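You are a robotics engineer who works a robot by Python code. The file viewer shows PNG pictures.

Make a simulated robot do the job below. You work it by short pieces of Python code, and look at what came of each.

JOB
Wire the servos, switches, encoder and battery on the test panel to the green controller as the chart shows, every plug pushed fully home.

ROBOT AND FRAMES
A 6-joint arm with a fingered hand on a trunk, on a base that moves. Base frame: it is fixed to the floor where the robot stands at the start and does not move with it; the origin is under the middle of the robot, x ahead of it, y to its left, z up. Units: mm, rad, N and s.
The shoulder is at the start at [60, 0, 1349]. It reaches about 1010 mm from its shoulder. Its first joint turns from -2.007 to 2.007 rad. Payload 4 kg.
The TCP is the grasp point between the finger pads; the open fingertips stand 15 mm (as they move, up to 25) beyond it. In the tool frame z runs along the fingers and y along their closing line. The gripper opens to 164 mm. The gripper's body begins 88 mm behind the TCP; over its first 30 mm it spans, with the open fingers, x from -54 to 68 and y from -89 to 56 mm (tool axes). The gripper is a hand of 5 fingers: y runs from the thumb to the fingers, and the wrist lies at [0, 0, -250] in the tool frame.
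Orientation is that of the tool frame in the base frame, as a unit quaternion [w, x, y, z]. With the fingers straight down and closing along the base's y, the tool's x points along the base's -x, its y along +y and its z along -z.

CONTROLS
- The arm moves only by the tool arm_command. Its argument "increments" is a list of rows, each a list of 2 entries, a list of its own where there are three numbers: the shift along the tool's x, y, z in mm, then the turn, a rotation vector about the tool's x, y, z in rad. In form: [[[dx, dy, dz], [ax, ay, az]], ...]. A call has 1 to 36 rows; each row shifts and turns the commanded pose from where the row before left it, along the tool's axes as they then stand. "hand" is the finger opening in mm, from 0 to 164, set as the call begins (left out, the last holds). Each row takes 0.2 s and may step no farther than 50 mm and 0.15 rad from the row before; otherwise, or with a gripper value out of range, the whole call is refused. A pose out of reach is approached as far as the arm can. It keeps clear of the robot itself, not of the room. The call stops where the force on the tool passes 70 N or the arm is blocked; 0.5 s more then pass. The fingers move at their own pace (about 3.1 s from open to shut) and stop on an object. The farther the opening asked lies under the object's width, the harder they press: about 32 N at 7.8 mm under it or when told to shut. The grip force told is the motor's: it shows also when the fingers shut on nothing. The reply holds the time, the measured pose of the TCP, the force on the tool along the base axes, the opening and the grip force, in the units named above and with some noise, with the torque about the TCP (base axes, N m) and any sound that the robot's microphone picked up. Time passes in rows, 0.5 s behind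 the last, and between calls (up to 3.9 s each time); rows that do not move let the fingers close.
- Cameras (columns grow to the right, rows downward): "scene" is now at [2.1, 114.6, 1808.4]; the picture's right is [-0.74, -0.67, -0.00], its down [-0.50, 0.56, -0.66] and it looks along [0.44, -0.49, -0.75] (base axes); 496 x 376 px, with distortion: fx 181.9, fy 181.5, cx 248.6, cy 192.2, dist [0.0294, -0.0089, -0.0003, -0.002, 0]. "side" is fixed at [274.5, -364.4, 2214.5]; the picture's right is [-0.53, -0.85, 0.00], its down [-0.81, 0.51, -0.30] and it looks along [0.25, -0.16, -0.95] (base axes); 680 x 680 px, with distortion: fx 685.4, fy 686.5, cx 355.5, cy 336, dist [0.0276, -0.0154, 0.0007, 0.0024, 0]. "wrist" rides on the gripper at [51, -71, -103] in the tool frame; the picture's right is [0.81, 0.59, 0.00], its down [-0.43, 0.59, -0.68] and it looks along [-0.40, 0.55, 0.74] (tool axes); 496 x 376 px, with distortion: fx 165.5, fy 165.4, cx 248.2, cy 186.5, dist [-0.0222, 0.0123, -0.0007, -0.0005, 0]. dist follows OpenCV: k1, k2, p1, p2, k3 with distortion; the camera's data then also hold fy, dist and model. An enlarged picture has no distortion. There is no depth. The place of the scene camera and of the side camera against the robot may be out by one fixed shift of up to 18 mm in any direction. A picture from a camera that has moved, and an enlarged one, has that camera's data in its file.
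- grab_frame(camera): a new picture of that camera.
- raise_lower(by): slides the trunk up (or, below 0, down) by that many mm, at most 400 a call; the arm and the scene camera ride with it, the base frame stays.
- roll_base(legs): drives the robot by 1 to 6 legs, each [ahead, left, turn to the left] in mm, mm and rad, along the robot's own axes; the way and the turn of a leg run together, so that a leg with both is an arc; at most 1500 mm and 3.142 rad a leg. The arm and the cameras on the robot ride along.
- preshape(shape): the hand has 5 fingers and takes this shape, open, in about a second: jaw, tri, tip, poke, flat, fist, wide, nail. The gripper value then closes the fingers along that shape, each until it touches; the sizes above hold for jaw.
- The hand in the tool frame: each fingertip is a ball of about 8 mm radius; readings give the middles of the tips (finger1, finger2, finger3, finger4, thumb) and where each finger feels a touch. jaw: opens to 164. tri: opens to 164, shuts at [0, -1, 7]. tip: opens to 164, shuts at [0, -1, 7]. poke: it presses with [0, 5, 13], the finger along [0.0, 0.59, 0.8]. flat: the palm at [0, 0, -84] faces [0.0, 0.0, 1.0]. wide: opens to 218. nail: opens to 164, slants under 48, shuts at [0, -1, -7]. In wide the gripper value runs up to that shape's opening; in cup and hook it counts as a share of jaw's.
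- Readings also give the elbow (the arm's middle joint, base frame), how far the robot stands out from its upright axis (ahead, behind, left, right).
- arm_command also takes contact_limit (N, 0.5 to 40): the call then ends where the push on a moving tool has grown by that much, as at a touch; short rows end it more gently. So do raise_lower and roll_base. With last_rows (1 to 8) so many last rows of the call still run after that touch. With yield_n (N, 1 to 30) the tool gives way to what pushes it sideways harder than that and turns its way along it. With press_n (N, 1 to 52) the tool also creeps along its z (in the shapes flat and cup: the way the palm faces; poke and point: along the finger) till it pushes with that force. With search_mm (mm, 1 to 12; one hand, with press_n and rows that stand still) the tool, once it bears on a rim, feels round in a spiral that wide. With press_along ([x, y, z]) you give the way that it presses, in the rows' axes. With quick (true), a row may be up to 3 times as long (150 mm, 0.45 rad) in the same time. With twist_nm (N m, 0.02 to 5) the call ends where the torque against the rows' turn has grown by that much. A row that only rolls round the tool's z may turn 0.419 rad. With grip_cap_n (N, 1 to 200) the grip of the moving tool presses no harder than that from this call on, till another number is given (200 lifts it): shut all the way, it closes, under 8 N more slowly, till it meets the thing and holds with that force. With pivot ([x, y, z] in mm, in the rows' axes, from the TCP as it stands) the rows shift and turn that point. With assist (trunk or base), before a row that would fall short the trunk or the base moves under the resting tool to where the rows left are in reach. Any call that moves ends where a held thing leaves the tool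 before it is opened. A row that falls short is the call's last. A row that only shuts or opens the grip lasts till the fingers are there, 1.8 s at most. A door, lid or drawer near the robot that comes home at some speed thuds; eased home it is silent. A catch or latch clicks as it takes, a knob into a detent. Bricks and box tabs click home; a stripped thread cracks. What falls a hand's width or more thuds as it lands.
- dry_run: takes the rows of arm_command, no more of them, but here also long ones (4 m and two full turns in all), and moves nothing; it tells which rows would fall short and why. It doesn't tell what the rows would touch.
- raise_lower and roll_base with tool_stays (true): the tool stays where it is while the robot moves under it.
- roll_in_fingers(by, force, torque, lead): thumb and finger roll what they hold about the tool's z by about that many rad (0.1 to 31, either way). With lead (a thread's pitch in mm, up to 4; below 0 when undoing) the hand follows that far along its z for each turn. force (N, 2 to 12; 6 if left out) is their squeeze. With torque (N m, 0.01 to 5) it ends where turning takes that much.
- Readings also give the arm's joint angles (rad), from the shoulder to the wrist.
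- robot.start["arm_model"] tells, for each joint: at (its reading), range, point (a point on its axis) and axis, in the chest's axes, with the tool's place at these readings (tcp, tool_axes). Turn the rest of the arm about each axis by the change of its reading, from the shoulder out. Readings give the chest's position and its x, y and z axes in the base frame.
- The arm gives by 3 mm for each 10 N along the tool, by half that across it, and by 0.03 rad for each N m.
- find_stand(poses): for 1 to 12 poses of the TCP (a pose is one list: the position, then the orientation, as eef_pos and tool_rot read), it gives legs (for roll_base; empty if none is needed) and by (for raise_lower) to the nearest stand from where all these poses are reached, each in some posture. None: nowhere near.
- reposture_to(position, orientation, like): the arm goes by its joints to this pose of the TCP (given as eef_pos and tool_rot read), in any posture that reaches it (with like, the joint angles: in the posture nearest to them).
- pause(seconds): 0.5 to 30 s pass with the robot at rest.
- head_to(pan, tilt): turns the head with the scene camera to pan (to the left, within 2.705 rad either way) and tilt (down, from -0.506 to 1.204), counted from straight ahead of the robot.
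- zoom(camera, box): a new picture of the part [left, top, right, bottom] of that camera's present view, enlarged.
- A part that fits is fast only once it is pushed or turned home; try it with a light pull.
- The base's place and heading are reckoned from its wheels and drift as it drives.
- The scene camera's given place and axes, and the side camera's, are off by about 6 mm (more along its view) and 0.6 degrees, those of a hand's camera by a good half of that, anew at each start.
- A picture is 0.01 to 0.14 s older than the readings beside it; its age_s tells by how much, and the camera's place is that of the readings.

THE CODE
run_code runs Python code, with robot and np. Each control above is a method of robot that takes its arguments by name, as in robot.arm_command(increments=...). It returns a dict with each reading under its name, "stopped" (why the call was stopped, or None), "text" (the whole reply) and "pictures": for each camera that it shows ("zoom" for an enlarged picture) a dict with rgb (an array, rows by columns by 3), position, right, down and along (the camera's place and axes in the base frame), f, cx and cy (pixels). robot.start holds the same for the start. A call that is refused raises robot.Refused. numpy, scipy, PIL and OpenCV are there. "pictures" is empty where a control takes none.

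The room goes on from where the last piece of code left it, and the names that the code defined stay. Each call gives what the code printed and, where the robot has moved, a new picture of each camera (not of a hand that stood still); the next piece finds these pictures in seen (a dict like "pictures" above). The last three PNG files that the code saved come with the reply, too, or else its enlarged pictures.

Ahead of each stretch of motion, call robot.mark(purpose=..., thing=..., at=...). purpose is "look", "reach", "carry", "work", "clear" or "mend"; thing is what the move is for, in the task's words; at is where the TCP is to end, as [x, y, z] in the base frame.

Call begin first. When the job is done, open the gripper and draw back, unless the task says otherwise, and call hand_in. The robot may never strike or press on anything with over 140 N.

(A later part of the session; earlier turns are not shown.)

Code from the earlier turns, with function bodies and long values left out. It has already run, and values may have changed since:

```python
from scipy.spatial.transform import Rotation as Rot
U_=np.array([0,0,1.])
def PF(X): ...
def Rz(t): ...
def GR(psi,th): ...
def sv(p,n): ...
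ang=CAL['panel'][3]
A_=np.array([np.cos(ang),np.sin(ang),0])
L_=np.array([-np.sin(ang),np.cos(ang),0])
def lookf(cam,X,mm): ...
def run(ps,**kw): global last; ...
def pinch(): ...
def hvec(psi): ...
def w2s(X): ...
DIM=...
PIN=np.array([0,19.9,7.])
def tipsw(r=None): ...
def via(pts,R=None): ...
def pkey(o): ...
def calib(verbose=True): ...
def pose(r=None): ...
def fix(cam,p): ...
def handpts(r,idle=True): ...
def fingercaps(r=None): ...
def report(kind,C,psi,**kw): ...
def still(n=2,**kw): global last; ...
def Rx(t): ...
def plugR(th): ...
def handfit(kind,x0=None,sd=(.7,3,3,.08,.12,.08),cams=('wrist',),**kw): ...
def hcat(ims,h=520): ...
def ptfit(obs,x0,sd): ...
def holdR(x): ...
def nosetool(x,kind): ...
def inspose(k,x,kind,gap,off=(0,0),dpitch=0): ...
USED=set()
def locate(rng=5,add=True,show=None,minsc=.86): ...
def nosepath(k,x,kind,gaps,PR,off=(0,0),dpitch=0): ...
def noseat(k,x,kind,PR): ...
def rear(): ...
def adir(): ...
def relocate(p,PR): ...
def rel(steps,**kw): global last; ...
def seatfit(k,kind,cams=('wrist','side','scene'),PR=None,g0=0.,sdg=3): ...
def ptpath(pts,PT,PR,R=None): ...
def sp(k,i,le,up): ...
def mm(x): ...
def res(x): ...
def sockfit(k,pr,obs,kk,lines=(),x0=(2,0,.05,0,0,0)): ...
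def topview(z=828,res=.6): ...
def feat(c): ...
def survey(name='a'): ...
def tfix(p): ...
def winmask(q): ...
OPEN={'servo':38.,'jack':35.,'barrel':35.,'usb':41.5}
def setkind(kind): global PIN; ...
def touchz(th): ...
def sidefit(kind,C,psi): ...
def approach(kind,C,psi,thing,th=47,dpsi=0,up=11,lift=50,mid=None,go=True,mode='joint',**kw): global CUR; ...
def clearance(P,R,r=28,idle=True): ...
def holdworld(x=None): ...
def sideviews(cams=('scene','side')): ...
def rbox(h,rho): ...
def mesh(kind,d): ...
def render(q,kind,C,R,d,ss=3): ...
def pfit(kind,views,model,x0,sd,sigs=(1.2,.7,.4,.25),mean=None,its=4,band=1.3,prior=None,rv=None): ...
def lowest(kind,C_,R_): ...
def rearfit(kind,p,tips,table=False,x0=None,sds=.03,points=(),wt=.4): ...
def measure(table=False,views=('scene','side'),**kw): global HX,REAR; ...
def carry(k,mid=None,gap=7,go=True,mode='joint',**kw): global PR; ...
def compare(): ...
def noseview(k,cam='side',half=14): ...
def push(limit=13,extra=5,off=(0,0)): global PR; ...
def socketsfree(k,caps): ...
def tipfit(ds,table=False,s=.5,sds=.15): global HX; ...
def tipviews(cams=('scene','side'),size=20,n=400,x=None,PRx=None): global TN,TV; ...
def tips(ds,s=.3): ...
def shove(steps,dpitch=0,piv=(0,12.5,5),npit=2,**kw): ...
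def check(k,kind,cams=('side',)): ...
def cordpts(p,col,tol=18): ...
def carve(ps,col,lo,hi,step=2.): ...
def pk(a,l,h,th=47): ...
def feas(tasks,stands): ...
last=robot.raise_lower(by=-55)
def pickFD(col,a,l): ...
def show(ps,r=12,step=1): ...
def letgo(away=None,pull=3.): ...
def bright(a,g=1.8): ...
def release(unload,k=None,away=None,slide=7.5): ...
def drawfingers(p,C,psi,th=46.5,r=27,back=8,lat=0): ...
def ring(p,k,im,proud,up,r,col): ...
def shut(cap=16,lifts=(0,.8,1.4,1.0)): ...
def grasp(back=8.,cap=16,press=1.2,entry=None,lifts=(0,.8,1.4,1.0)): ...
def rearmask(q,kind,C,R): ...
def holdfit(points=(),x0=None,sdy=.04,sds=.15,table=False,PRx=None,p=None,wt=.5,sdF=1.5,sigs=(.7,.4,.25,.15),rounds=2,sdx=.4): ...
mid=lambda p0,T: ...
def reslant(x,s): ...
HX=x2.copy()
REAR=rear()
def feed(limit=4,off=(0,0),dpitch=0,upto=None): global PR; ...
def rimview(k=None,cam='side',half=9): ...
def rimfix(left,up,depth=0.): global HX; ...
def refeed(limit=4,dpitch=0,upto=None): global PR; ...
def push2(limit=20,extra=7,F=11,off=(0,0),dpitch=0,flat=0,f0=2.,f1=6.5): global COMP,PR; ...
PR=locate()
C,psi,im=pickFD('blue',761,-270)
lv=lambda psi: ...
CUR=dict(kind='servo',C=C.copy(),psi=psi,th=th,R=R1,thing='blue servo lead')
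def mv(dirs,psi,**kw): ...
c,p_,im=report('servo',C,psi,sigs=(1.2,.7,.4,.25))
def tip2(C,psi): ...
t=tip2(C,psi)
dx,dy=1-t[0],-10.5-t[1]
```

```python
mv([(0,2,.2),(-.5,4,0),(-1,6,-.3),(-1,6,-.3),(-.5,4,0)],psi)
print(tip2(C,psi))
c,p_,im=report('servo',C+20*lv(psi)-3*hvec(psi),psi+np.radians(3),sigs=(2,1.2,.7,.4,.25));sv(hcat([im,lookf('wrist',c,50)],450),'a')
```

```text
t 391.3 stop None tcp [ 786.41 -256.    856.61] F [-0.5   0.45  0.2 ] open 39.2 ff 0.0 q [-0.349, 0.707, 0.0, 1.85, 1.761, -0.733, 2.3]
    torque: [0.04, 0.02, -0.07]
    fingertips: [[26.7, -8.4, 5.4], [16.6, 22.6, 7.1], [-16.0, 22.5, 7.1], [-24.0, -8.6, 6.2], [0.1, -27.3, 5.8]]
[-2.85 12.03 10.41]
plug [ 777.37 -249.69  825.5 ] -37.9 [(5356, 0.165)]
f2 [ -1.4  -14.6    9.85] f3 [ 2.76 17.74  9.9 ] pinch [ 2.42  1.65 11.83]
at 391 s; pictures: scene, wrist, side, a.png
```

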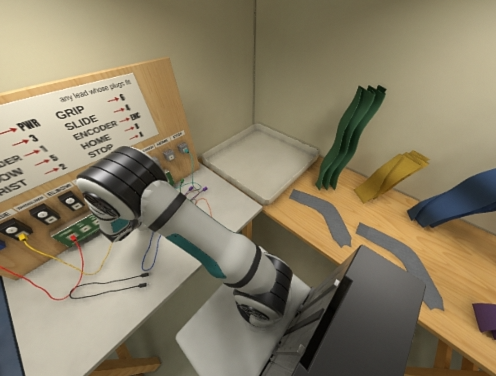

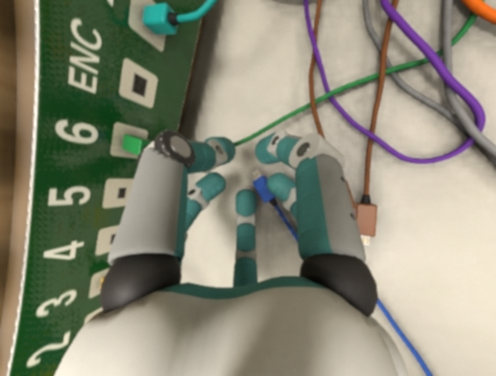

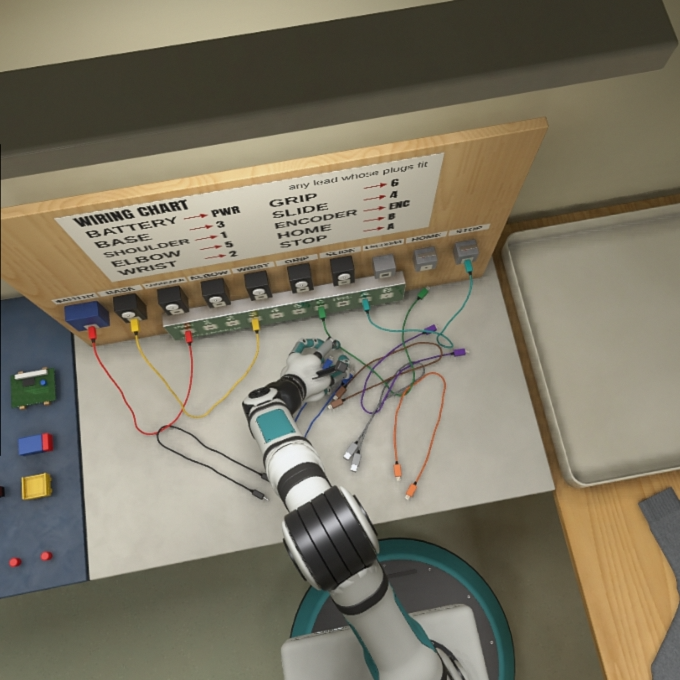

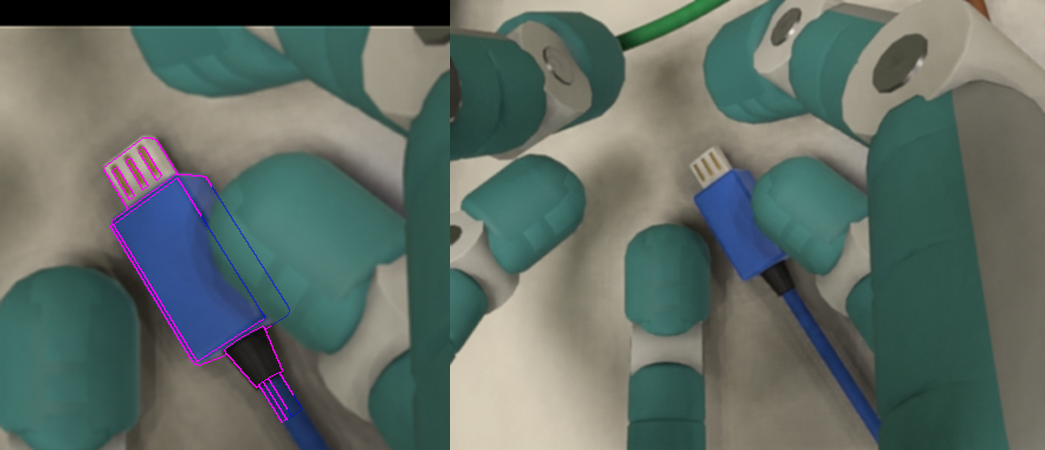

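```python
def grasp(back=8.,cap=16,press=1.2,entry=None,lifts=(0,.8,1.4,1.0),turn=True):
    C,psi=CUR['C'],CUR['psi'];R0=pose()[1];R1=GR(psi,CUR['th']) if turn else CUR['R']
    w=Rot.from_matrix(R1@R0.T).as_rotvec()
    if np.linalg.norm(w)<.03: R1=R0;w=w*0
    G=C-back*hvec(psi);G[2]=touchz(CUR['th'])-press;p0=pinch();h=p0[2]-G[2]
    if entry is None: pts=[(G+h*.62*U_,6),(G+h*.22*U_,6),(G,4)]
    else:
        E=G+entry[0]*hvec(psi)+entry[1]*lv(psi);u=(press+1.)*U_
        pts=[(E+h*.62*U_,8),(E+h*.3*U_,6),(E+u,4),((E+G)/2+u,5),(G+u*.8,5),(G,4)]
    ps=via(pts,R1);n=max(1,int(np.ceil(np.linalg.norm(w)/.07)));out=[]
    for i,(P,R) in enumerate(ps):
        Ri=Rot.from_rotvec(w*min(1,(i+1)/n)).as_matrix()@R0;out.append((P+R@PIN-Ri@PIN,Ri))
    run(out);shut(cap,lifts)
def fithold(table=False,starts=(64,70,75),PRx=None,base=None):
    global HX,REAR
    REAR=rear();best=[]
    for s0 in starts:
        x0=reslant(np.r_[0,14,12,0,np.radians(70),0] if base is None else base,s0)
        x,im=holdfit((),x0,PRx=PRx,sdF=2.5,rounds=2,table=table,p=REAR,sigs=(1.,.55,.3,.18));best.append((LASTE,x,im))
    best.sort(key=lambda b:b[0]);HX=best[0][1].copy();HX[3]=0;return [b[2] for b in best]
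_pf=pfit
def pfit(*a,**k):
    global LASTE
    r=_pf(*a,**k);LASTE=r[1][0][1] if r[1][0] else 9;return r
CUR.update(C=c,psi=p_);robot.mark(purpose='reach',thing='blue servo lead',at=(pose()[0]-9*U_-10*hvec(p_)).tolist())
grasp(back=8,cap=16)
ims=fithold();sv(hcat(ims+tipviews()[1::2],380),'a')
```

```text
t 392.3 stop None tcp [ 777.4  -250.26  848.68] F [-0.09 -0.04  1.6 ] open 39.0 ff 0.1 q [-0.346, 0.682, 0.0, 1.934, 1.595, -0.663, 2.374]
    torque: [0.01, 0.01, -0.02]
    fingertips: [[26.7, -8.4, 5.4], [15.3, 21.0, 5.0], [-15.9, 21.0, 6.5], [-24.0, -8.6, 6.2], [0.1, -27.3, 5.8]]
    touch: [-, [15.2, 29.6, 11.0], [-14.8, 28.0, 10.9], -, -]
t 395.0 stop None tcp [ 777.44 -251.68  851.29] F [ 0.52  0.31 -0.1 ] open 5.6 ff 15.3 q [-0.346, 0.677, 0.0, 1.936, 1.599, -0.663, 2.368]
    torque: [-0.01, -0.06, 0.0]
    fingertips: [[7.0, 2.1, 5.9], [12.5, 13.6, 4.5], [-11.0, 13.7, 3.4], [-7.0, 3.3, 6.1], [0.0, -4.4, 5.6]]
    touch: [-, [8.6, 10.5, 4.0], -, -, -]
pinch height 12.208309578181343
hold [ 0.64 13.53 12.15] roll,slant,yaw [-1.21 64.79  0.46] nose [ 0.48  5.01 30.25] priors [-0.36  0.93] [(3950, 0.196)] low 4.36 sd [0.22 0.14 0.16] [1.34 0.54 0.61]
hold [ 0.52 14.06 12.44] roll,slant,yaw [-0.92 66.26  0.62] nose [ 0.31  6.01 30.75] priors [-0.13  0.68] [(3961, 0.207)] low 3.59 sd [0.23 0.15 0.17] [1.4  0.58 0.65]
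hold [ 0.41 14.43 12.37] roll,slant,yaw [-0.53 68.45  1.53] nose [-0.12  7.09 30.97] priors [-0.01  0.69] [(4027, 0.216)] low 3.1 sd [0.23 0.15 0.18] [1.39 0.62 0.63]
scene model tip at [203.2  190.93] per mm up [-5.41 -7.98] left [-14.74   2.14] ahead [ 3.69 -8.55]
side model tip at [205.39 189.97] per mm up [-0.51 -3.54] left [-11.56  -5.66] ahead [ 5.89 -9.52]
at 396 s; pictures: scene, wrist, side, a.png
```

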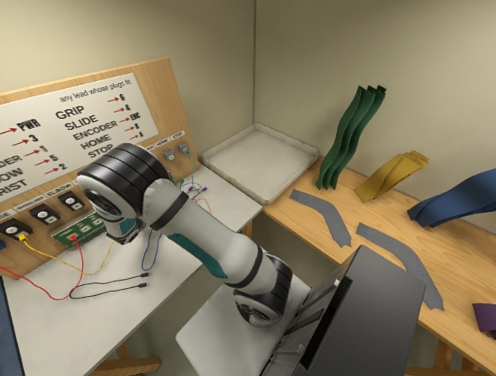

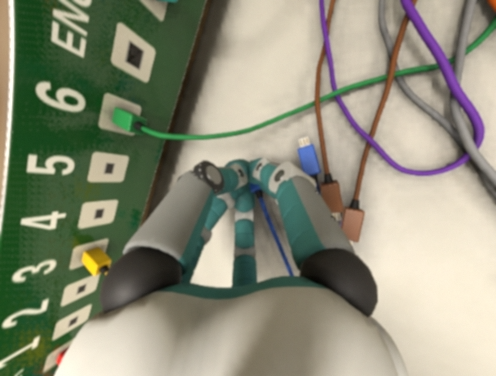

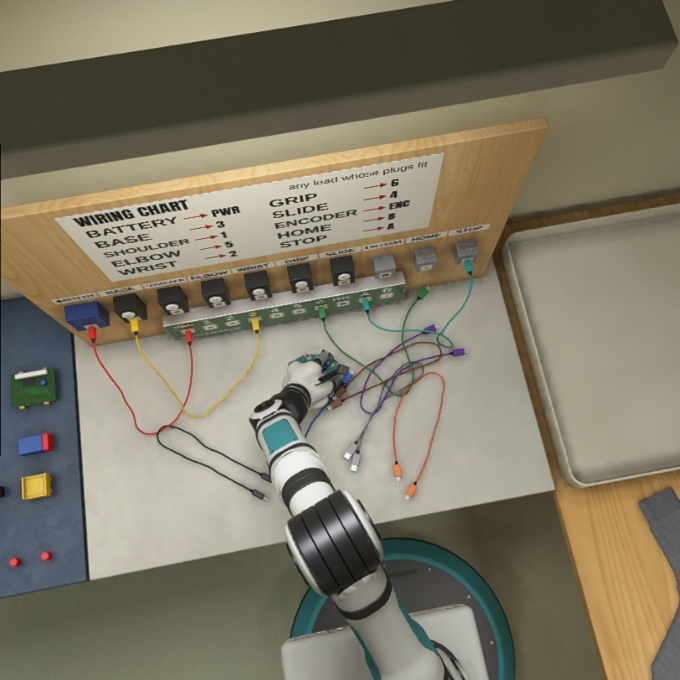

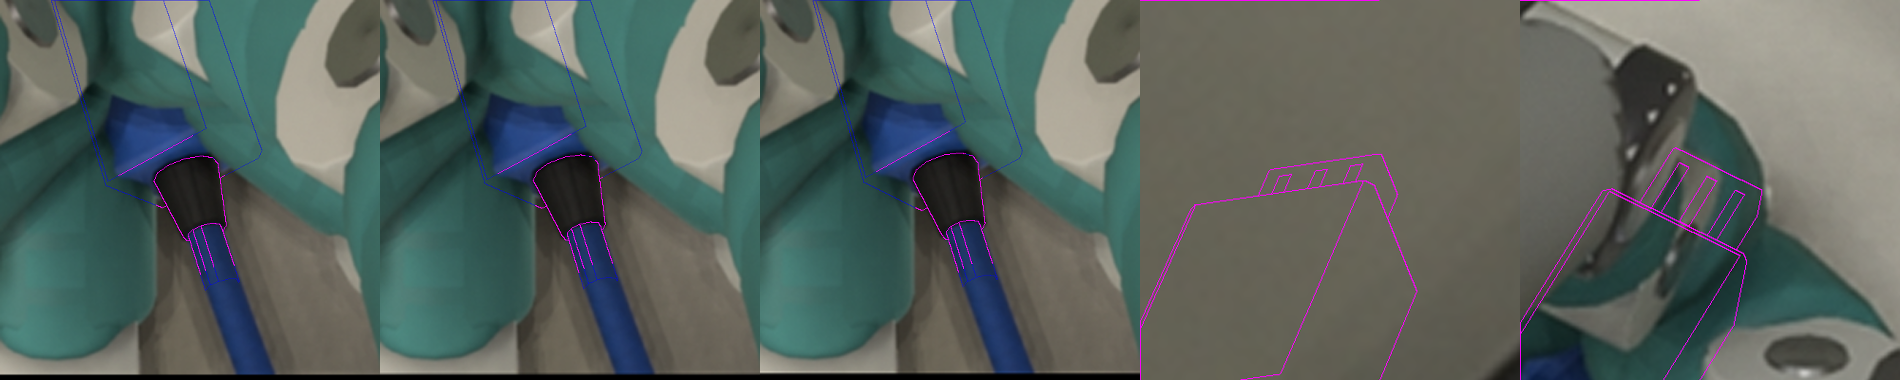

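```python
HX=np.r_[.55,13.9,12.35,0,np.radians(66.),0]
mid=lambda p0,T:[p0+130*U_-45*A_+30*L_,T-120*A_+65*U_-25*L_]
ps=carry('1',mid=mid,gap=8,go=False,s0=.08,s1=.88);show(ps,12,3)
ps=carry('1',mid=mid,gap=8,go=True,s0=.08,s1=.88)
def hover(s=12,cams=('side',)):
    global XH
    XH,im=holdfit((),HX,PRx=PR,sds=.06,sdF=2.5,rounds=3)
    sv(hcat([im]+[bright(i,1.4) for i in tipviews(cams,size=s,n=520 if len(cams)==1 else 380,x=XH,PRx=PR)],520 if len(cams)==1 else 380),'b')
hover()
```

```text
plan: 13 rows, margin 0.29 (end 0.32), max dq 0.02, table 6.5 (mid 41.5), panel 13.5, pitch -4..16, q end [-0.56  0.75  0.    1.82  0.85 -0.7   2.68]
every row is in reach
[ 768. -245.  838.] [13. 52.] head -38 pitch -20 roll 0 [-0.35  0.66  0.    1.95  1.61 -0.67  2.36]
[ 747. -207.  902.] [76. 88.] head -30 pitch -15 roll 1 [-0.44  0.48  0.    2.08  1.53 -0.69  2.37]
[ 749. -125.  936.] [108.  95.] head -13 pitch -6 roll 0 [-0.55  0.43  0.    2.15  1.17 -0.71  2.55]
[802. -47. 916.] [84. 58.] head 0 pitch 0 roll 0 [-0.58  0.62  0.    1.99  0.85 -0.74  2.71]
[846. -29. 892.] [60. 14.] head 0 pitch 0 roll 0 [-0.56  0.75  0.    1.82  0.85 -0.7   2.68]
plan: 13 rows, margin 0.29 (end 0.32), max dq 0.02, table 6.5 (mid 41.5), panel 13.5, pitch -4..16, q end [-0.56  0.75  0.    1.82  0.85 -0.7   2.68]
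every row is in reach
t 398.8 stop None tcp [845.82 -27.29 914.19] F [0.39 0.37 0.3 ] open 5.6 ff 15.9 q [-0.557, 0.75, 0.0, 1.817, 0.836, -0.707, 2.688]
    torque: [-0.02, -0.03, 0.0]
    fingertips: [[7.0, 2.1, 5.9], [13.4, 13.0, 3.9], [-11.0, 13.7, 3.4], [-7.0, 3.3, 6.1], [0.0, -4.4, 5.6]]
    touch: [-, [9.4, 10.4, 4.1], -, -, -]
located by ['2', '4', 'SHOULDER'] shift [ 0.54 -0.29 -0.15] turn mrad [-0.06  0.21 -0.17] sd [0.17 0.11 0.13] chi 0.08
nose in, left, up [-9.22  1.34  0.76] yaw, pitch [0.23 0.17]
hold [ 0.47 14.77 12.56] roll,slant,yaw [-0.14 69.53  1.28] nose [ 0.02  7.77 31.29] priors [0.13 0.4 ] [(3762, 0.271)] low 69.49 sd [0.24 0.15 0.17] [1.41 0.49 0.67]
side model tip at [256.89 241.93] per mm up [-4.03 -5.91] left [-19.09   3.9 ] ahead [ -2.6  -17.57]
at 399 s; pictures: scene, wrist, side, a.png, b.png
```

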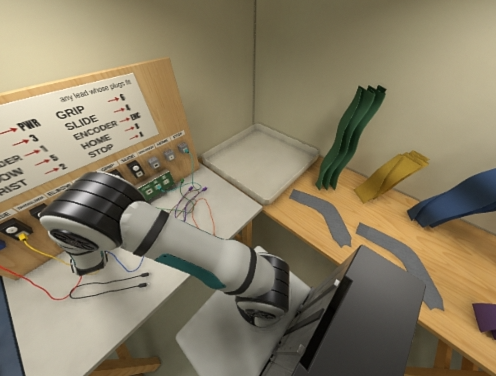

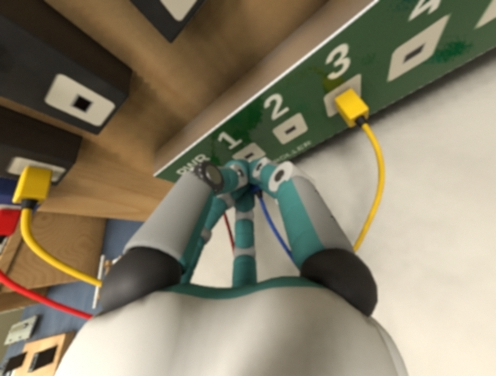

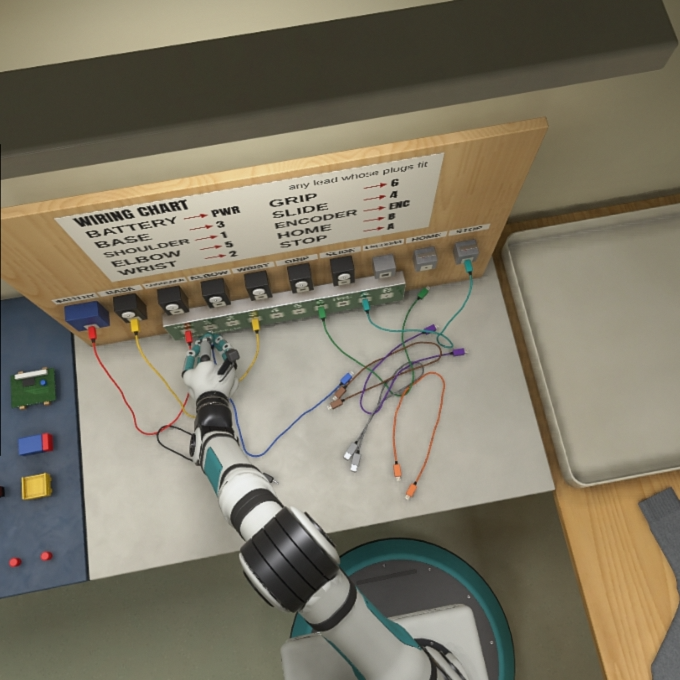

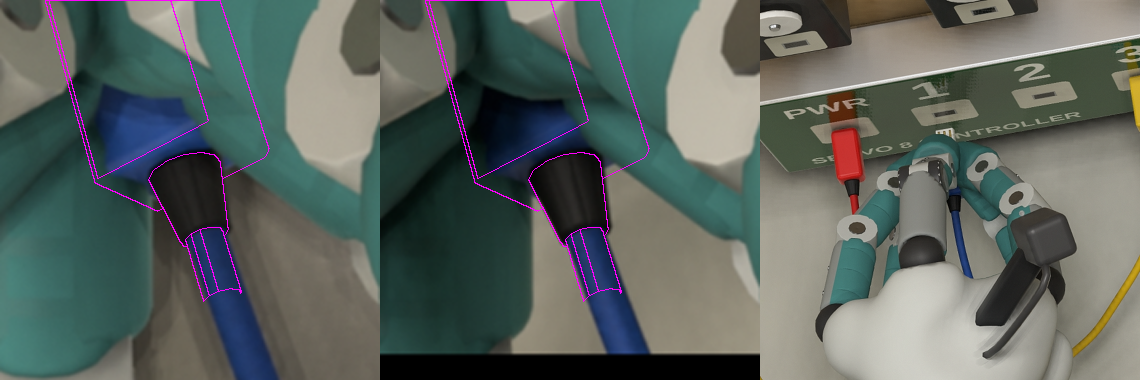

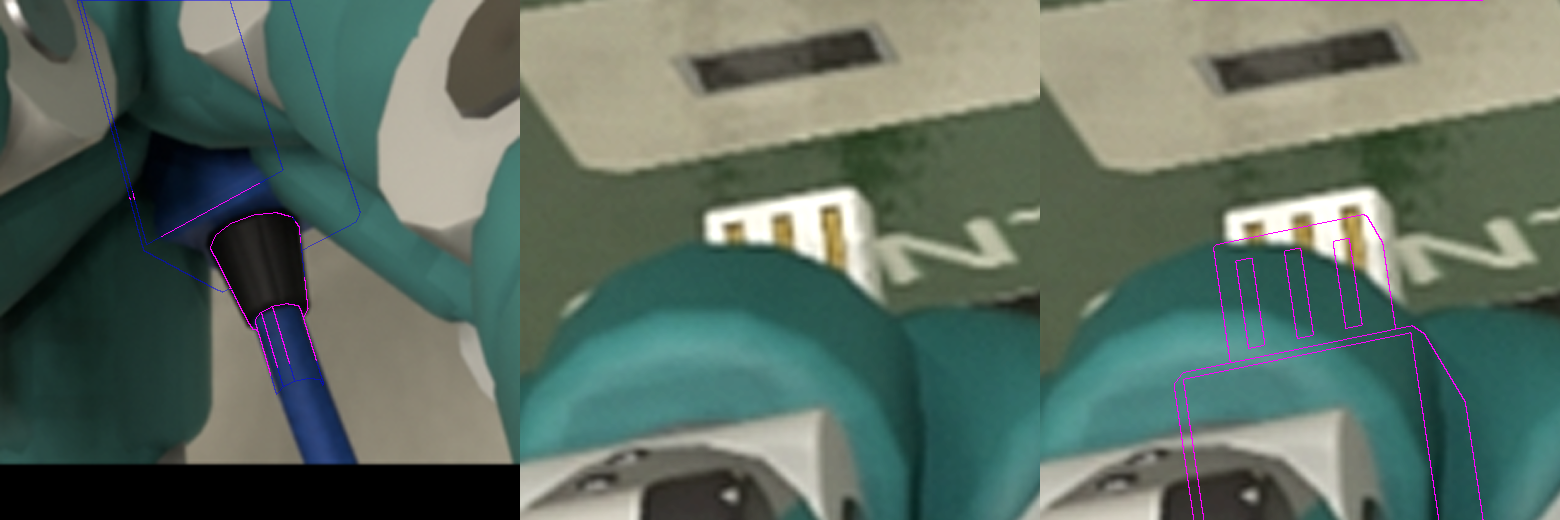

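```python
def nosefix(d,s=.18,cam='side'):
    global HX,REAR
    x2,im=holdfit(tips({cam:d},s),XH,PRx=PR,sds=.1,sdF=2.5,rounds=3);HX=x2.copy();HX[3]=0;REAR=rear();noseat(CUR['k'],HX,CUR['kind'],PR);return im
im=nosefix((10,-27))
sv(hcat([im,bright(tipviews(('side',),size=12,n=520,PRx=PR)[1],1.4)],520),'b')
```

```text
hold [ 0.59 14.66 13.32] roll,slant,yaw [-0.32 66.26 -0.72] nose [ 0.84  6.6  31.62] priors [0.23 0.1  0.03 1.34] [(3713, 0.277)] low 69.9 sd [0.1  0.14 0.15] [1.36 0.42 0.28]
nose in, left, up [-8.64  1.05 -0.41] yaw, pitch [-0.49 -0.09]
side model tip at [257.35 241.64] per mm up [-3.97 -5.86] left [-18.97   3.23] ahead [ -2.15 -17.86]
at 399 s; pictures: b.png
```

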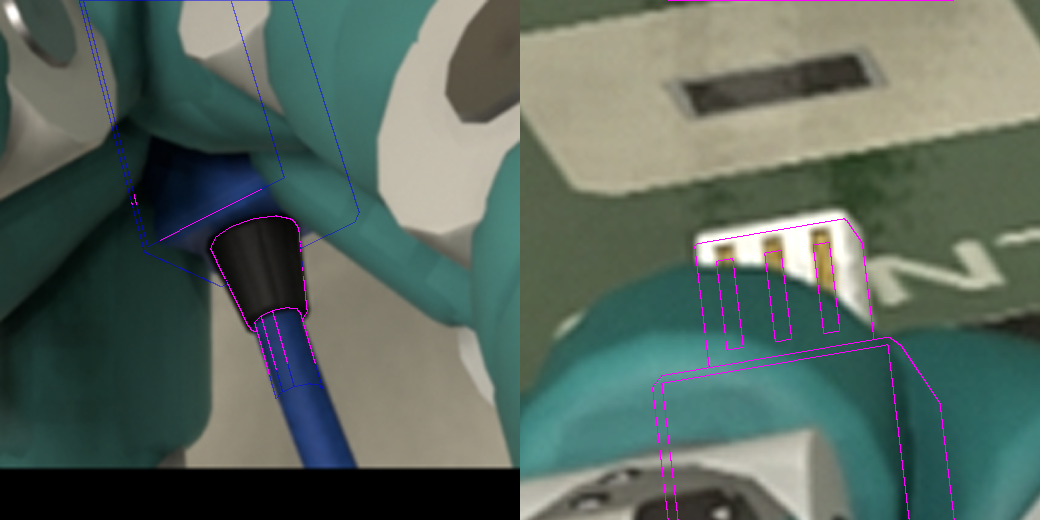

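```python
d=feed(limit=4,off=(0,-.4))
if d[0]>1.6: push2(extra=6,dpitch=np.radians(1),flat=np.radians(3),off=(0,-.3));compare()
else: sv(hcat(rimview(),700),'a')
```

```text
nose in, left, up [-8.64  1.05 -0.41] yaw, pitch [-0.49 -0.09]
t 401.2 stop stopped in row 10: the force on the tool changed by as much as was asked; the commanded pose now lies on the row's line, as far along as the tool got tcp [856.08 -28.57 913.76] F [-2.4  -0.17  0.1 ] open 5.6 ff 16.1 q [-0.541, 0.763, 0.0, 1.794, 0.81, -0.691, 2.695]
    torque: [-0.01, 0.01, 0.03]
    fingertips: [[6.7, 2.9, 4.8], [12.1, 13.8, 4.0], [-11.0, 13.7, 3.4], [-7.0, 3.3, 6.1], [0.0, -4.4, 5.6]]
    touch: [-, [9.3, 11.6, 3.3], -, -, -]
    stopped in row 10: the force on the tool changed by as much as was asked; the commanded pose now lies on the row's line, as far along as the tool got
located by ['4', 'SHOULDER'] shift [ 0.05 -0.43 -0.07] turn mrad [ 0.23  0.07 -0.24] sd [0.22 0.16 0.12] chi 0.03
nose in, left, up [ 1.17 -0.09 -0.71] yaw, pitch [0.03 0.03]
px per mm 38.88888888888889 centre (350, 350)
side model tip at [346.13 323.73] per mm up [-5.75 -8.66] left [-27.44   4.88] ahead [ -3.37 -25.76]
at 401 s; pictures: scene, wrist, side, a.png
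```

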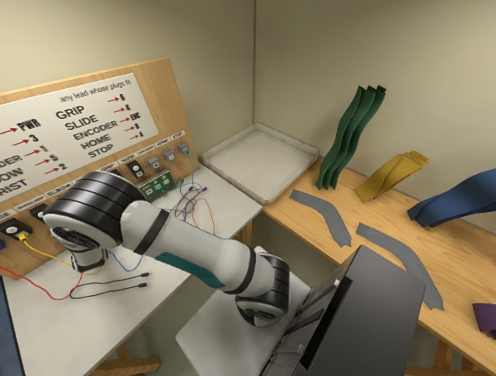

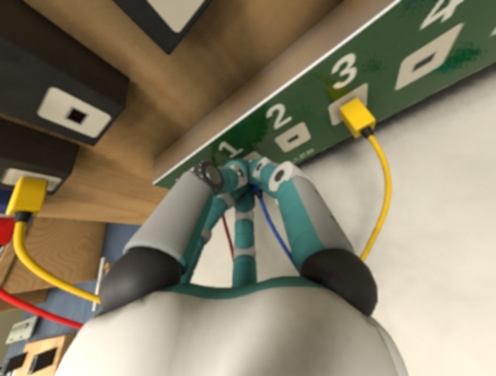

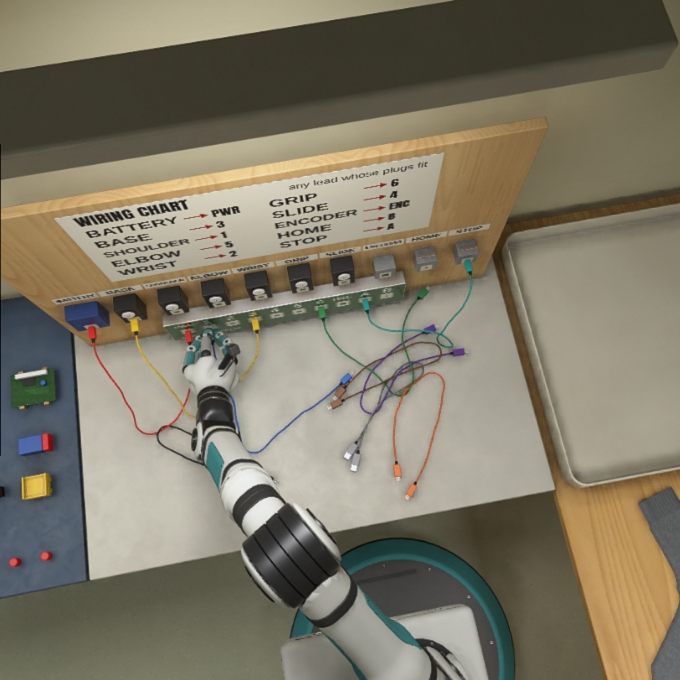

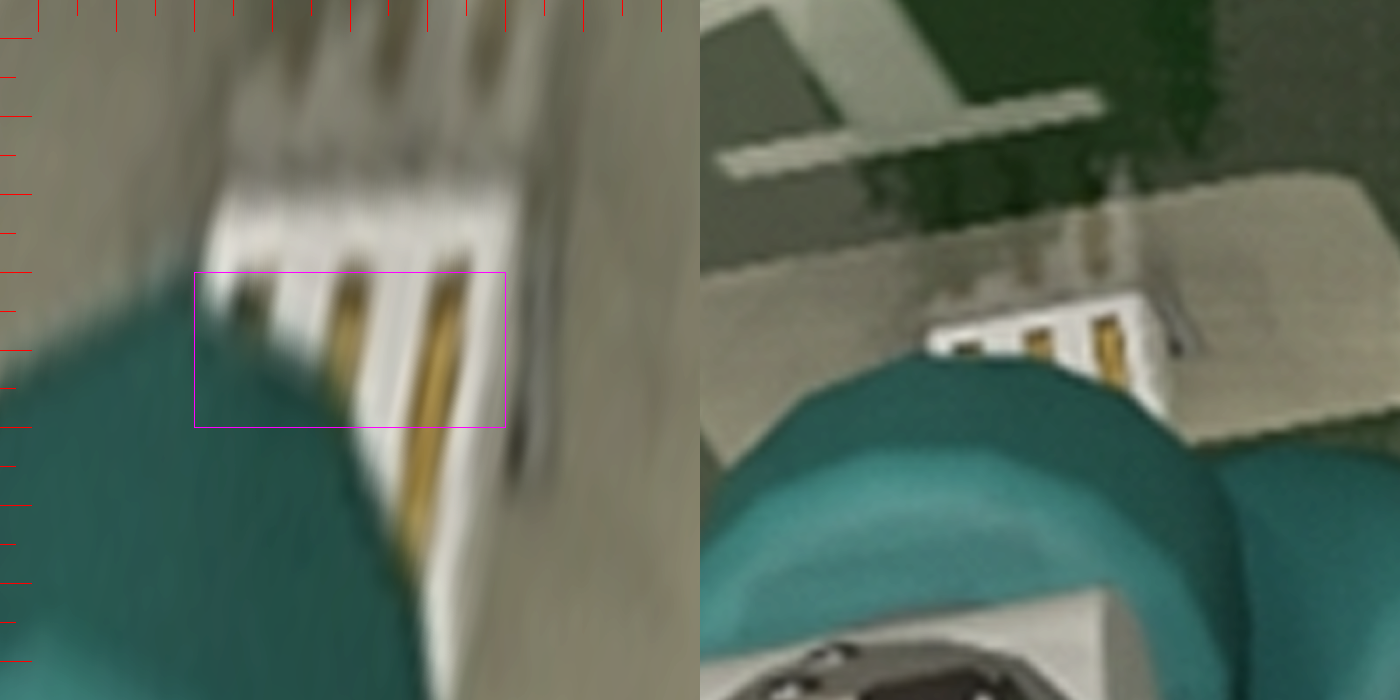

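```python
rimfix(-.6,2.4)
d=refeed(dpitch=np.radians(1.5))
sv(hcat(rimview(),600),'a')
```

```text
hold [ 0.77 13.97 11.84] [ 0.   60.84 -1.59]
nose in, left, up [ 0.  -0.6  2.4] yaw, pitch [-0.86  5.44]
t 403.5 stop stopped in row 9: the force on the tool changed by as much as was asked; the commanded pose now lies on the row's line, as far along as the tool got tcp [858.51 -29.12 913.24] F [-2.5  -0.75  1.8 ] open 5.6 ff 15.8 q [-0.529, 0.747, 0.0, 1.775, 0.864, -0.597, 2.621]
    torque: [0.0, -0.01, -0.01]
    fingertips: [[6.2, 3.2, 6.3], [12.1, 13.8, 4.0], [-11.0, 13.7, 3.4], [-7.0, 3.3, 6.1], [0.0, -4.4, 5.6]]
    touch: [-, [8.5, 11.6, 4.0], -, -, -]
    stopped in row 9: the force on the tool changed by as much as was asked; the commanded pose now lies on the row's line, as far along as the tool got
located by ['4', 'SHOULDER'] shift [ 0.05  0.45 -0.57] turn mrad [-0.16 -0.02  0.26] sd [0.22 0.17 0.11] chi 0.04
nose in, left, up [ 1.36  0.04 -0.21] yaw, pitch [-0.    1.73]
px per mm 38.88888888888889 centre (350, 350)
side model tip at [345.99 323.57] per mm up [-5.74 -8.64] left [-27.34   4.86] ahead [ -3.51 -25.92]
at 403 s; pictures: scene, wrist, side, a.png
```

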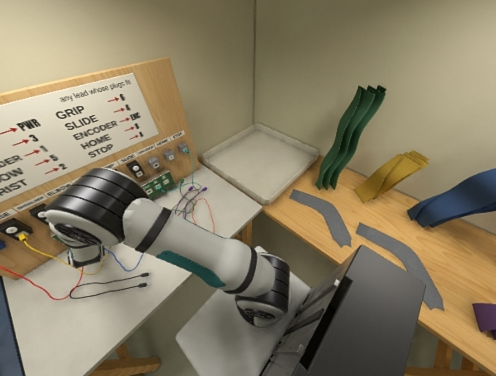

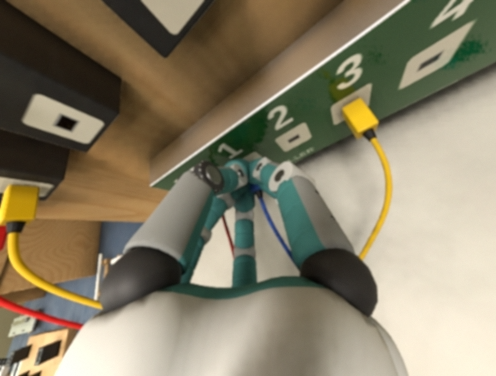

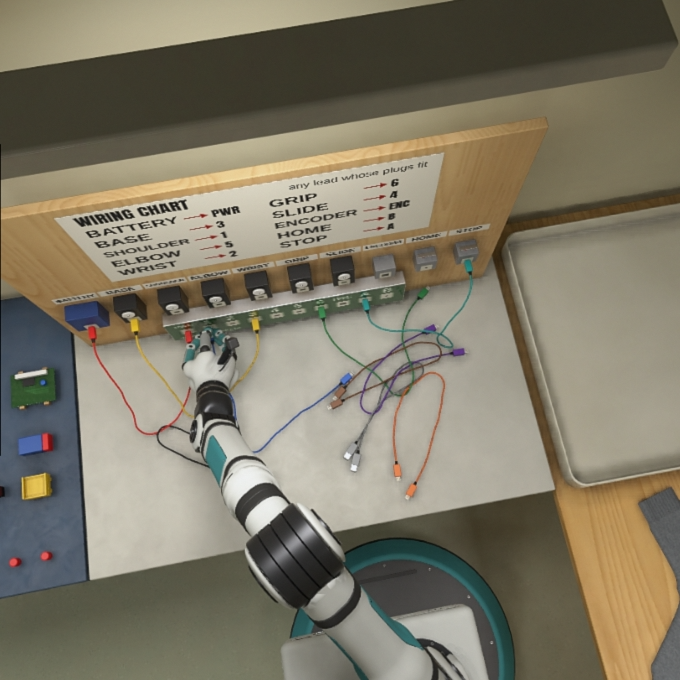

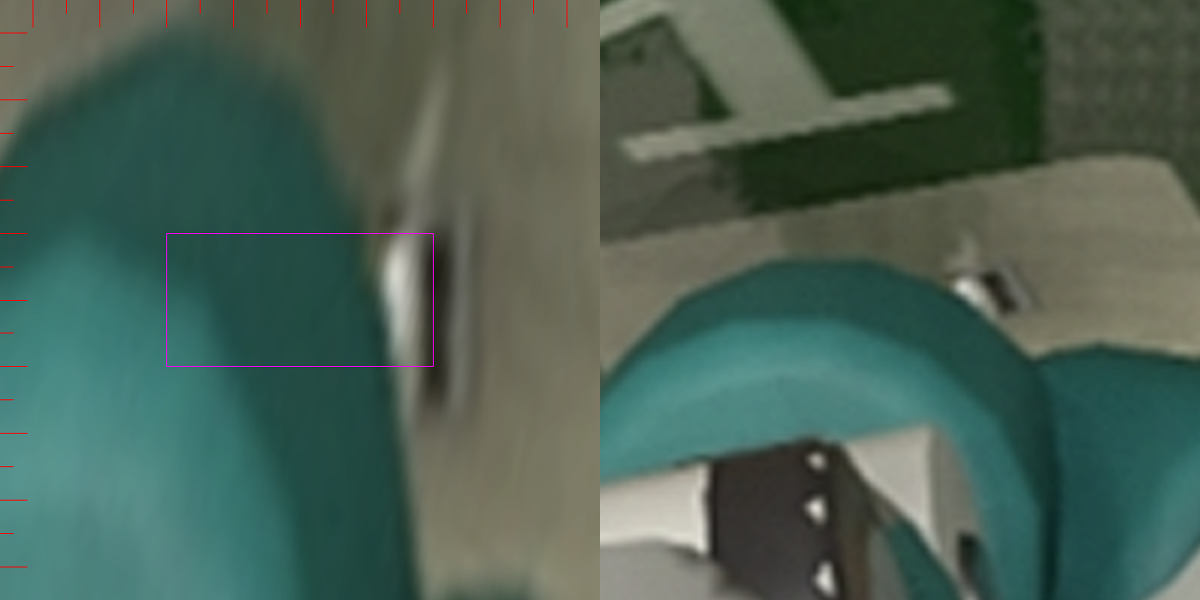

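```python
import inspect
robot.mark(purpose='work',thing='blue servo lead into socket 1',at=inspose('1',HX,'servo',-DIM['servo'][4])[0].tolist())
print(push2(extra=6,dpitch=np.radians(1.5),flat=np.radians(6)))
print(last['text'])
```

```text
nose in, left, up [ 1.36  0.04 -0.21] yaw, pitch [-0.    1.73]
t 405.5 stop None tcp [864.79 -28.41 913.52] F [-10.28   0.55   3.1 ] open 5.2 ff 16.2 q [-0.529, 0.787, 0.0, 1.77, 0.761, -0.702, 2.716]
    torque: [0.09, 0.12, -0.03]
    fingertips: [[6.9, 3.8, 4.9], [12.1, 13.8, 4.0], [-11.0, 13.7, 3.4], [-7.0, 3.3, 6.1], [0.0, -4.4, 5.6]]
    touch: [-, -, [-7.9, 9.9, 3.7], -, -]
    heard: snap
located by ['4', 'SHOULDER'] shift [ 0.24 -0.64 -0.81] turn mrad [ 2.37  0.15 -1.07] sd [0.26 0.18 0.11] chi 0.14
nose in, left, up [ 9.26 -0.28  2.03] yaw, pitch [0.2 6.8]
[ 9.26 -0.28  2.03]
clock: 405.5
eef_pos: [796.1, -336.6, 913.5]
tool_rot: [0.321, -0.483, 0.676, -0.455]
ft_force: [-9.4, 4.2, 3.1]
torque: [0.09, 0.12, -0.03]
opening: 5.2
finger_force: 16.2
shape: jaw
fingertips: [[6.9, 3.8, 4.9], [12.1, 13.8, 4.0], [-11.0, 13.7, 3.4], [-7.0, 3.3, 6.1], [0.0, -4.4, 5.6]]
touch: [-, -, [-7.9, 9.9, 3.7], -, -]
joint angles: [-0.529, 0.787, 0.0, 1.77, 0.761, -0.702, 2.716]
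elbow: [327.9, -302.9, 1326.9]
joints allow a turn about the tool's z of: [0.175, -5.585]
trunk travel left (down, up): [-632.0, 358.0]
robot x, y, heading: [-6.4, -328.4, -0.366]
stands out: [769.0, 323.0, 331.0, 315.0]
chest position: [-1.7, -326.1, 1104.4]
chest axes: [[0.9344, -0.3562, -0.0003], [0.3562, 0.9344, -0.0019], [0.001, 0.0017, 1.0]]
head pan, tilt: [-0.836, 0.846]
heard: snap
at 406 s; pictures: scene, wrist, side, 1417_zoom.png, 1418_zoom.png
```

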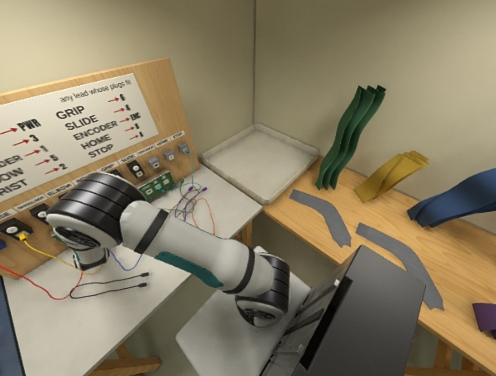

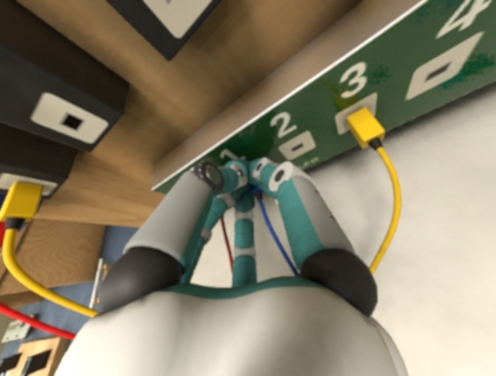

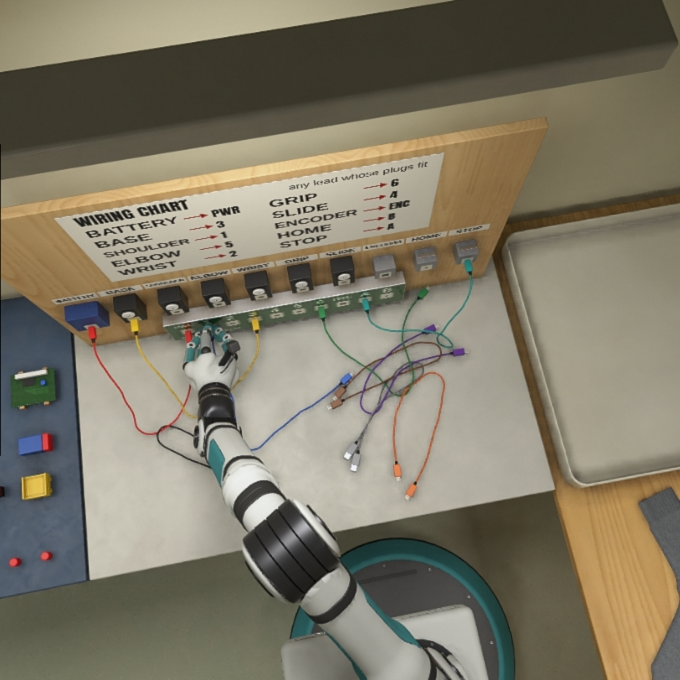

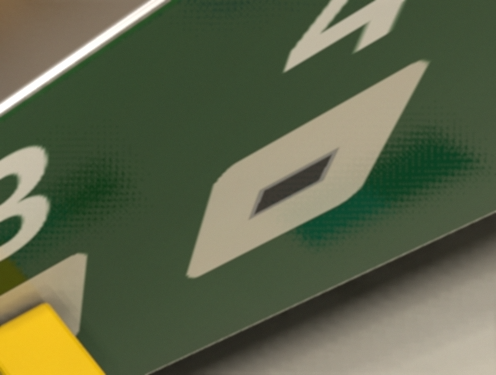

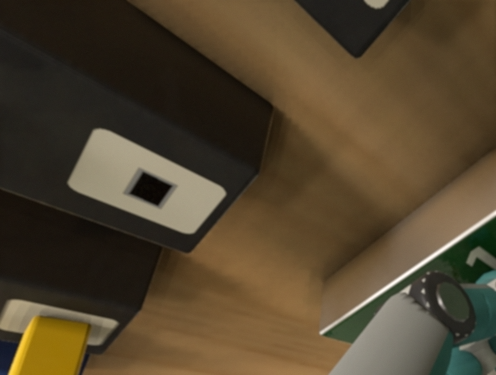

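```python
letgo(pull=2.)
ims=check('1','servo');sv(hcat(ims,500),'a')
FD=survey('b');print(USED)
```

```text
t 406.8 stop None tcp [862.65 -28.22 914.33] F [ 1.69 -0.21 -1.  ] open 5.1 ff 16.2 q [-0.534, 0.78, 0.0, 1.785, 0.759, -0.716, 2.723]
    torque: [0.0, -0.05, 0.0]
    fingertips: [[6.4, 2.6, 6.1], [13.2, 14.1, 5.0], [-11.7, 12.7, 4.8], [-6.1, 3.3, 7.0], [0.0, -5.9, 6.5]]
    touch: [-, [7.7, 10.4, 5.7], [-7.9, 10.6, 6.0], -, -]
t 407.9 stop None tcp [861.   -28.33 913.37] F [ 0.27 -0.43  1.1 ] open 5.0 ff 1.5 q [-0.534, 0.78, 0.0, 1.785, 0.759, -0.716, 2.723]
    mean force: [1.4, -0.36, -0.06]
    torque: [0.0, 0.0, 0.03]
    fingertips: [[8.5, 1.5, 6.5], [13.5, 16.7, 5.3], [-12.7, 15.5, 6.2], [-8.1, 1.8, 7.6], [-0.4, -6.5, 6.0]]
    touch: [-, [8.2, 13.9, 6.4], [-8.0, 12.3, 5.8], -, -]
t 409.0 stop None tcp [854.35 -28.75 913.91] F [-0.66  0.6   0.3 ] open 5.3 ff 1.1 q [-0.541, 0.768, 0.0, 1.808, 0.759, -0.726, 2.731]
    torque: [0.04, -0.02, 0.02]
    fingertips: [[8.5, 1.5, 6.5], [13.8, 17.4, 6.2], [-13.1, 16.7, 6.9], [-8.1, 1.3, 7.0], [0.4, -7.8, 7.0]]
t 410.9 stop None tcp [772.83 -28.7  992.64] F [-0.12 -0.8  -0.4 ] open 38.8 ff 0.1 q [-0.634, 0.471, 0.0, 2.072, 0.904, -0.74, 2.641]
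    torque: [0.01, 0.02, 0.03]
    fingertips: [[25.3, -7.3, 5.9], [15.8, 21.8, 5.8], [-15.4, 22.3, 6.0], [-25.8, -7.6, 7.5], [-0.1, -27.4, 6.0]]
1 gap to plate -0.14 yaw, pitch [0.81 4.93] [0.07 0.07] [(5748, 0.172)]
0 red [894.  31.] 3
1 blk [ 746. -412.] 112
2 blk [ 693. -390.] -81
3 blk [571. -93.] -126
4 blk [542. -70.] -119
5 yel [ 895. -114.] 1
6 teal [ 895. -357.] 0
7 blue [894. -18.] 2
8 blue [ 741. -284.] -59
9 brown [ 714. -267.] 124
10 brown [ 692. -255.] 107
11 grey [698.  44.] 61
12 grey [ 672. -377.] 162
13 grey [ 572. -274.] 154
14 green [ 895. -260.] 0
15 green [ 898. -484.] -53
16 purp [ 753. -530.] -90
17 org [ 535. -352.] 176
18 org [ 492. -371.] 138
{'BASE', 'A', 'BATTERY', '3', 'STOP', '6', '1', 'PWR'}
at 411 s; pictures: scene, wrist, side, a.png, b.png
```

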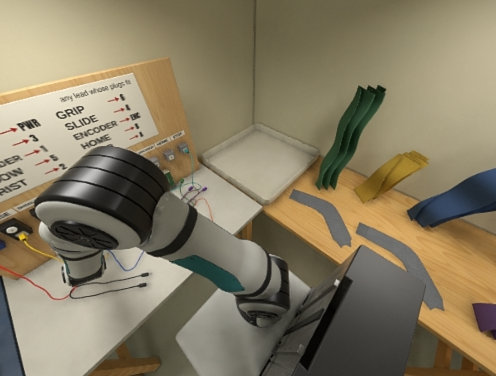

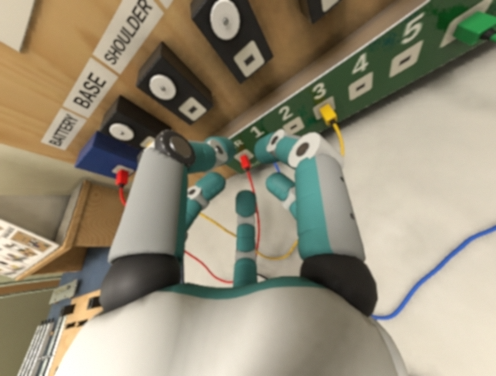

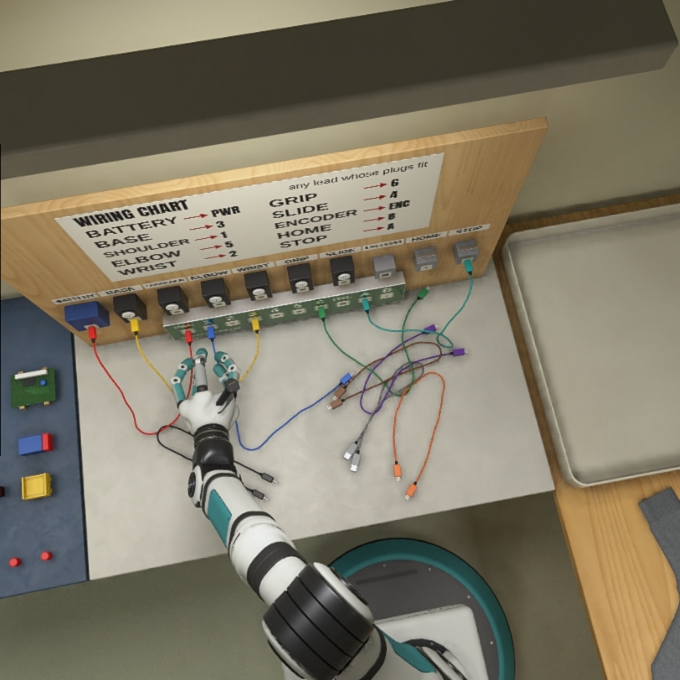

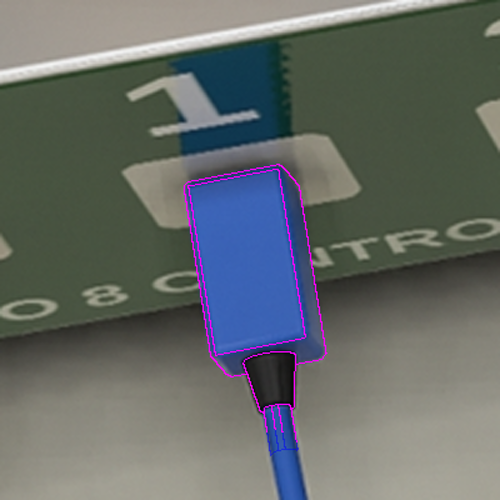

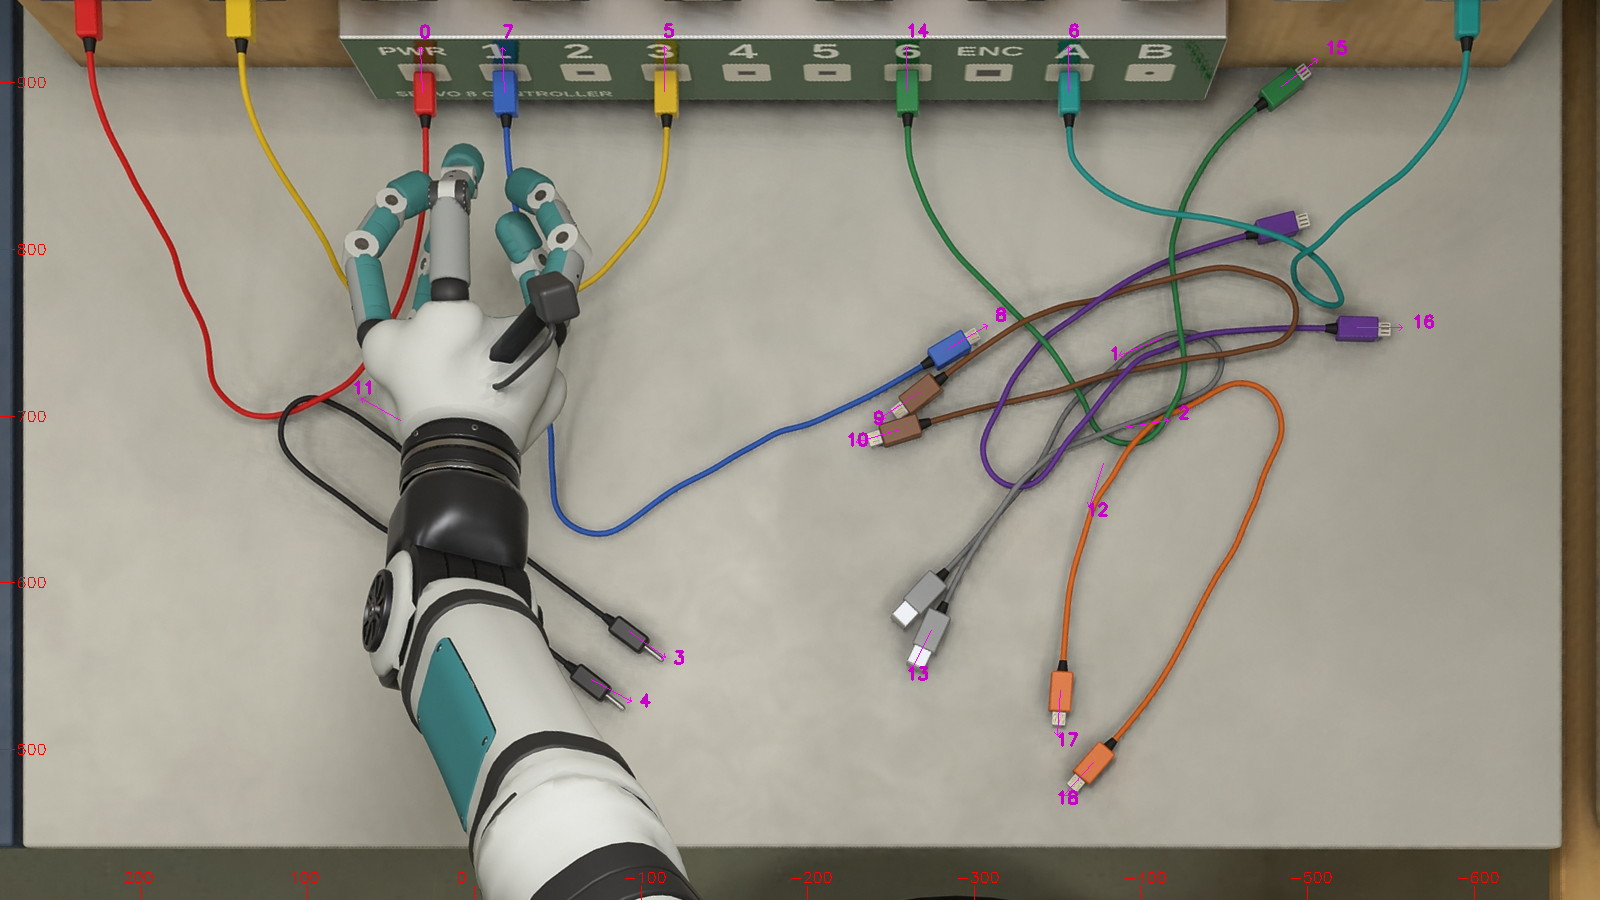

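```python
print(DIM,OPEN,PIN)
C,psi,im=pickFD('blue',741,-284)
print(PF(C),np.degrees(psi-ang))
sv(hcat([im,drawfingers(lookf('side',C,70),C,psi)],800),'a')
```

```text
{'servo': array([24.  , 13.  , 11.  ,  0.55,  8.  ,  8.  ,  4.  ,  0.  ]), 'jack': array([24.  , 11.  , 11.  ,  1.35, 14.  ,  3.3 ,  3.3 ,  1.5 ]), 'barrel': array([24. , 11. , 11. ,  1.3,  9.5,  5.5,  5.5,  1.5]), 'usb': array([24. , 15. , 12. ,  0.5, 12. , 12. ,  8. ,  1.5])} {'servo': 38.0, 'jack': 35.0, 'barrel': 35.0, 'usb': 41.5} [ 0.   19.95  7.  ]
side fit [ 740.18 -284.71  825.5 ] -59.6 [(9313, 0.202)]
[ 740.18 -284.71  825.5 ] -59.592485021329956
at 411 s; pictures: a.png
```

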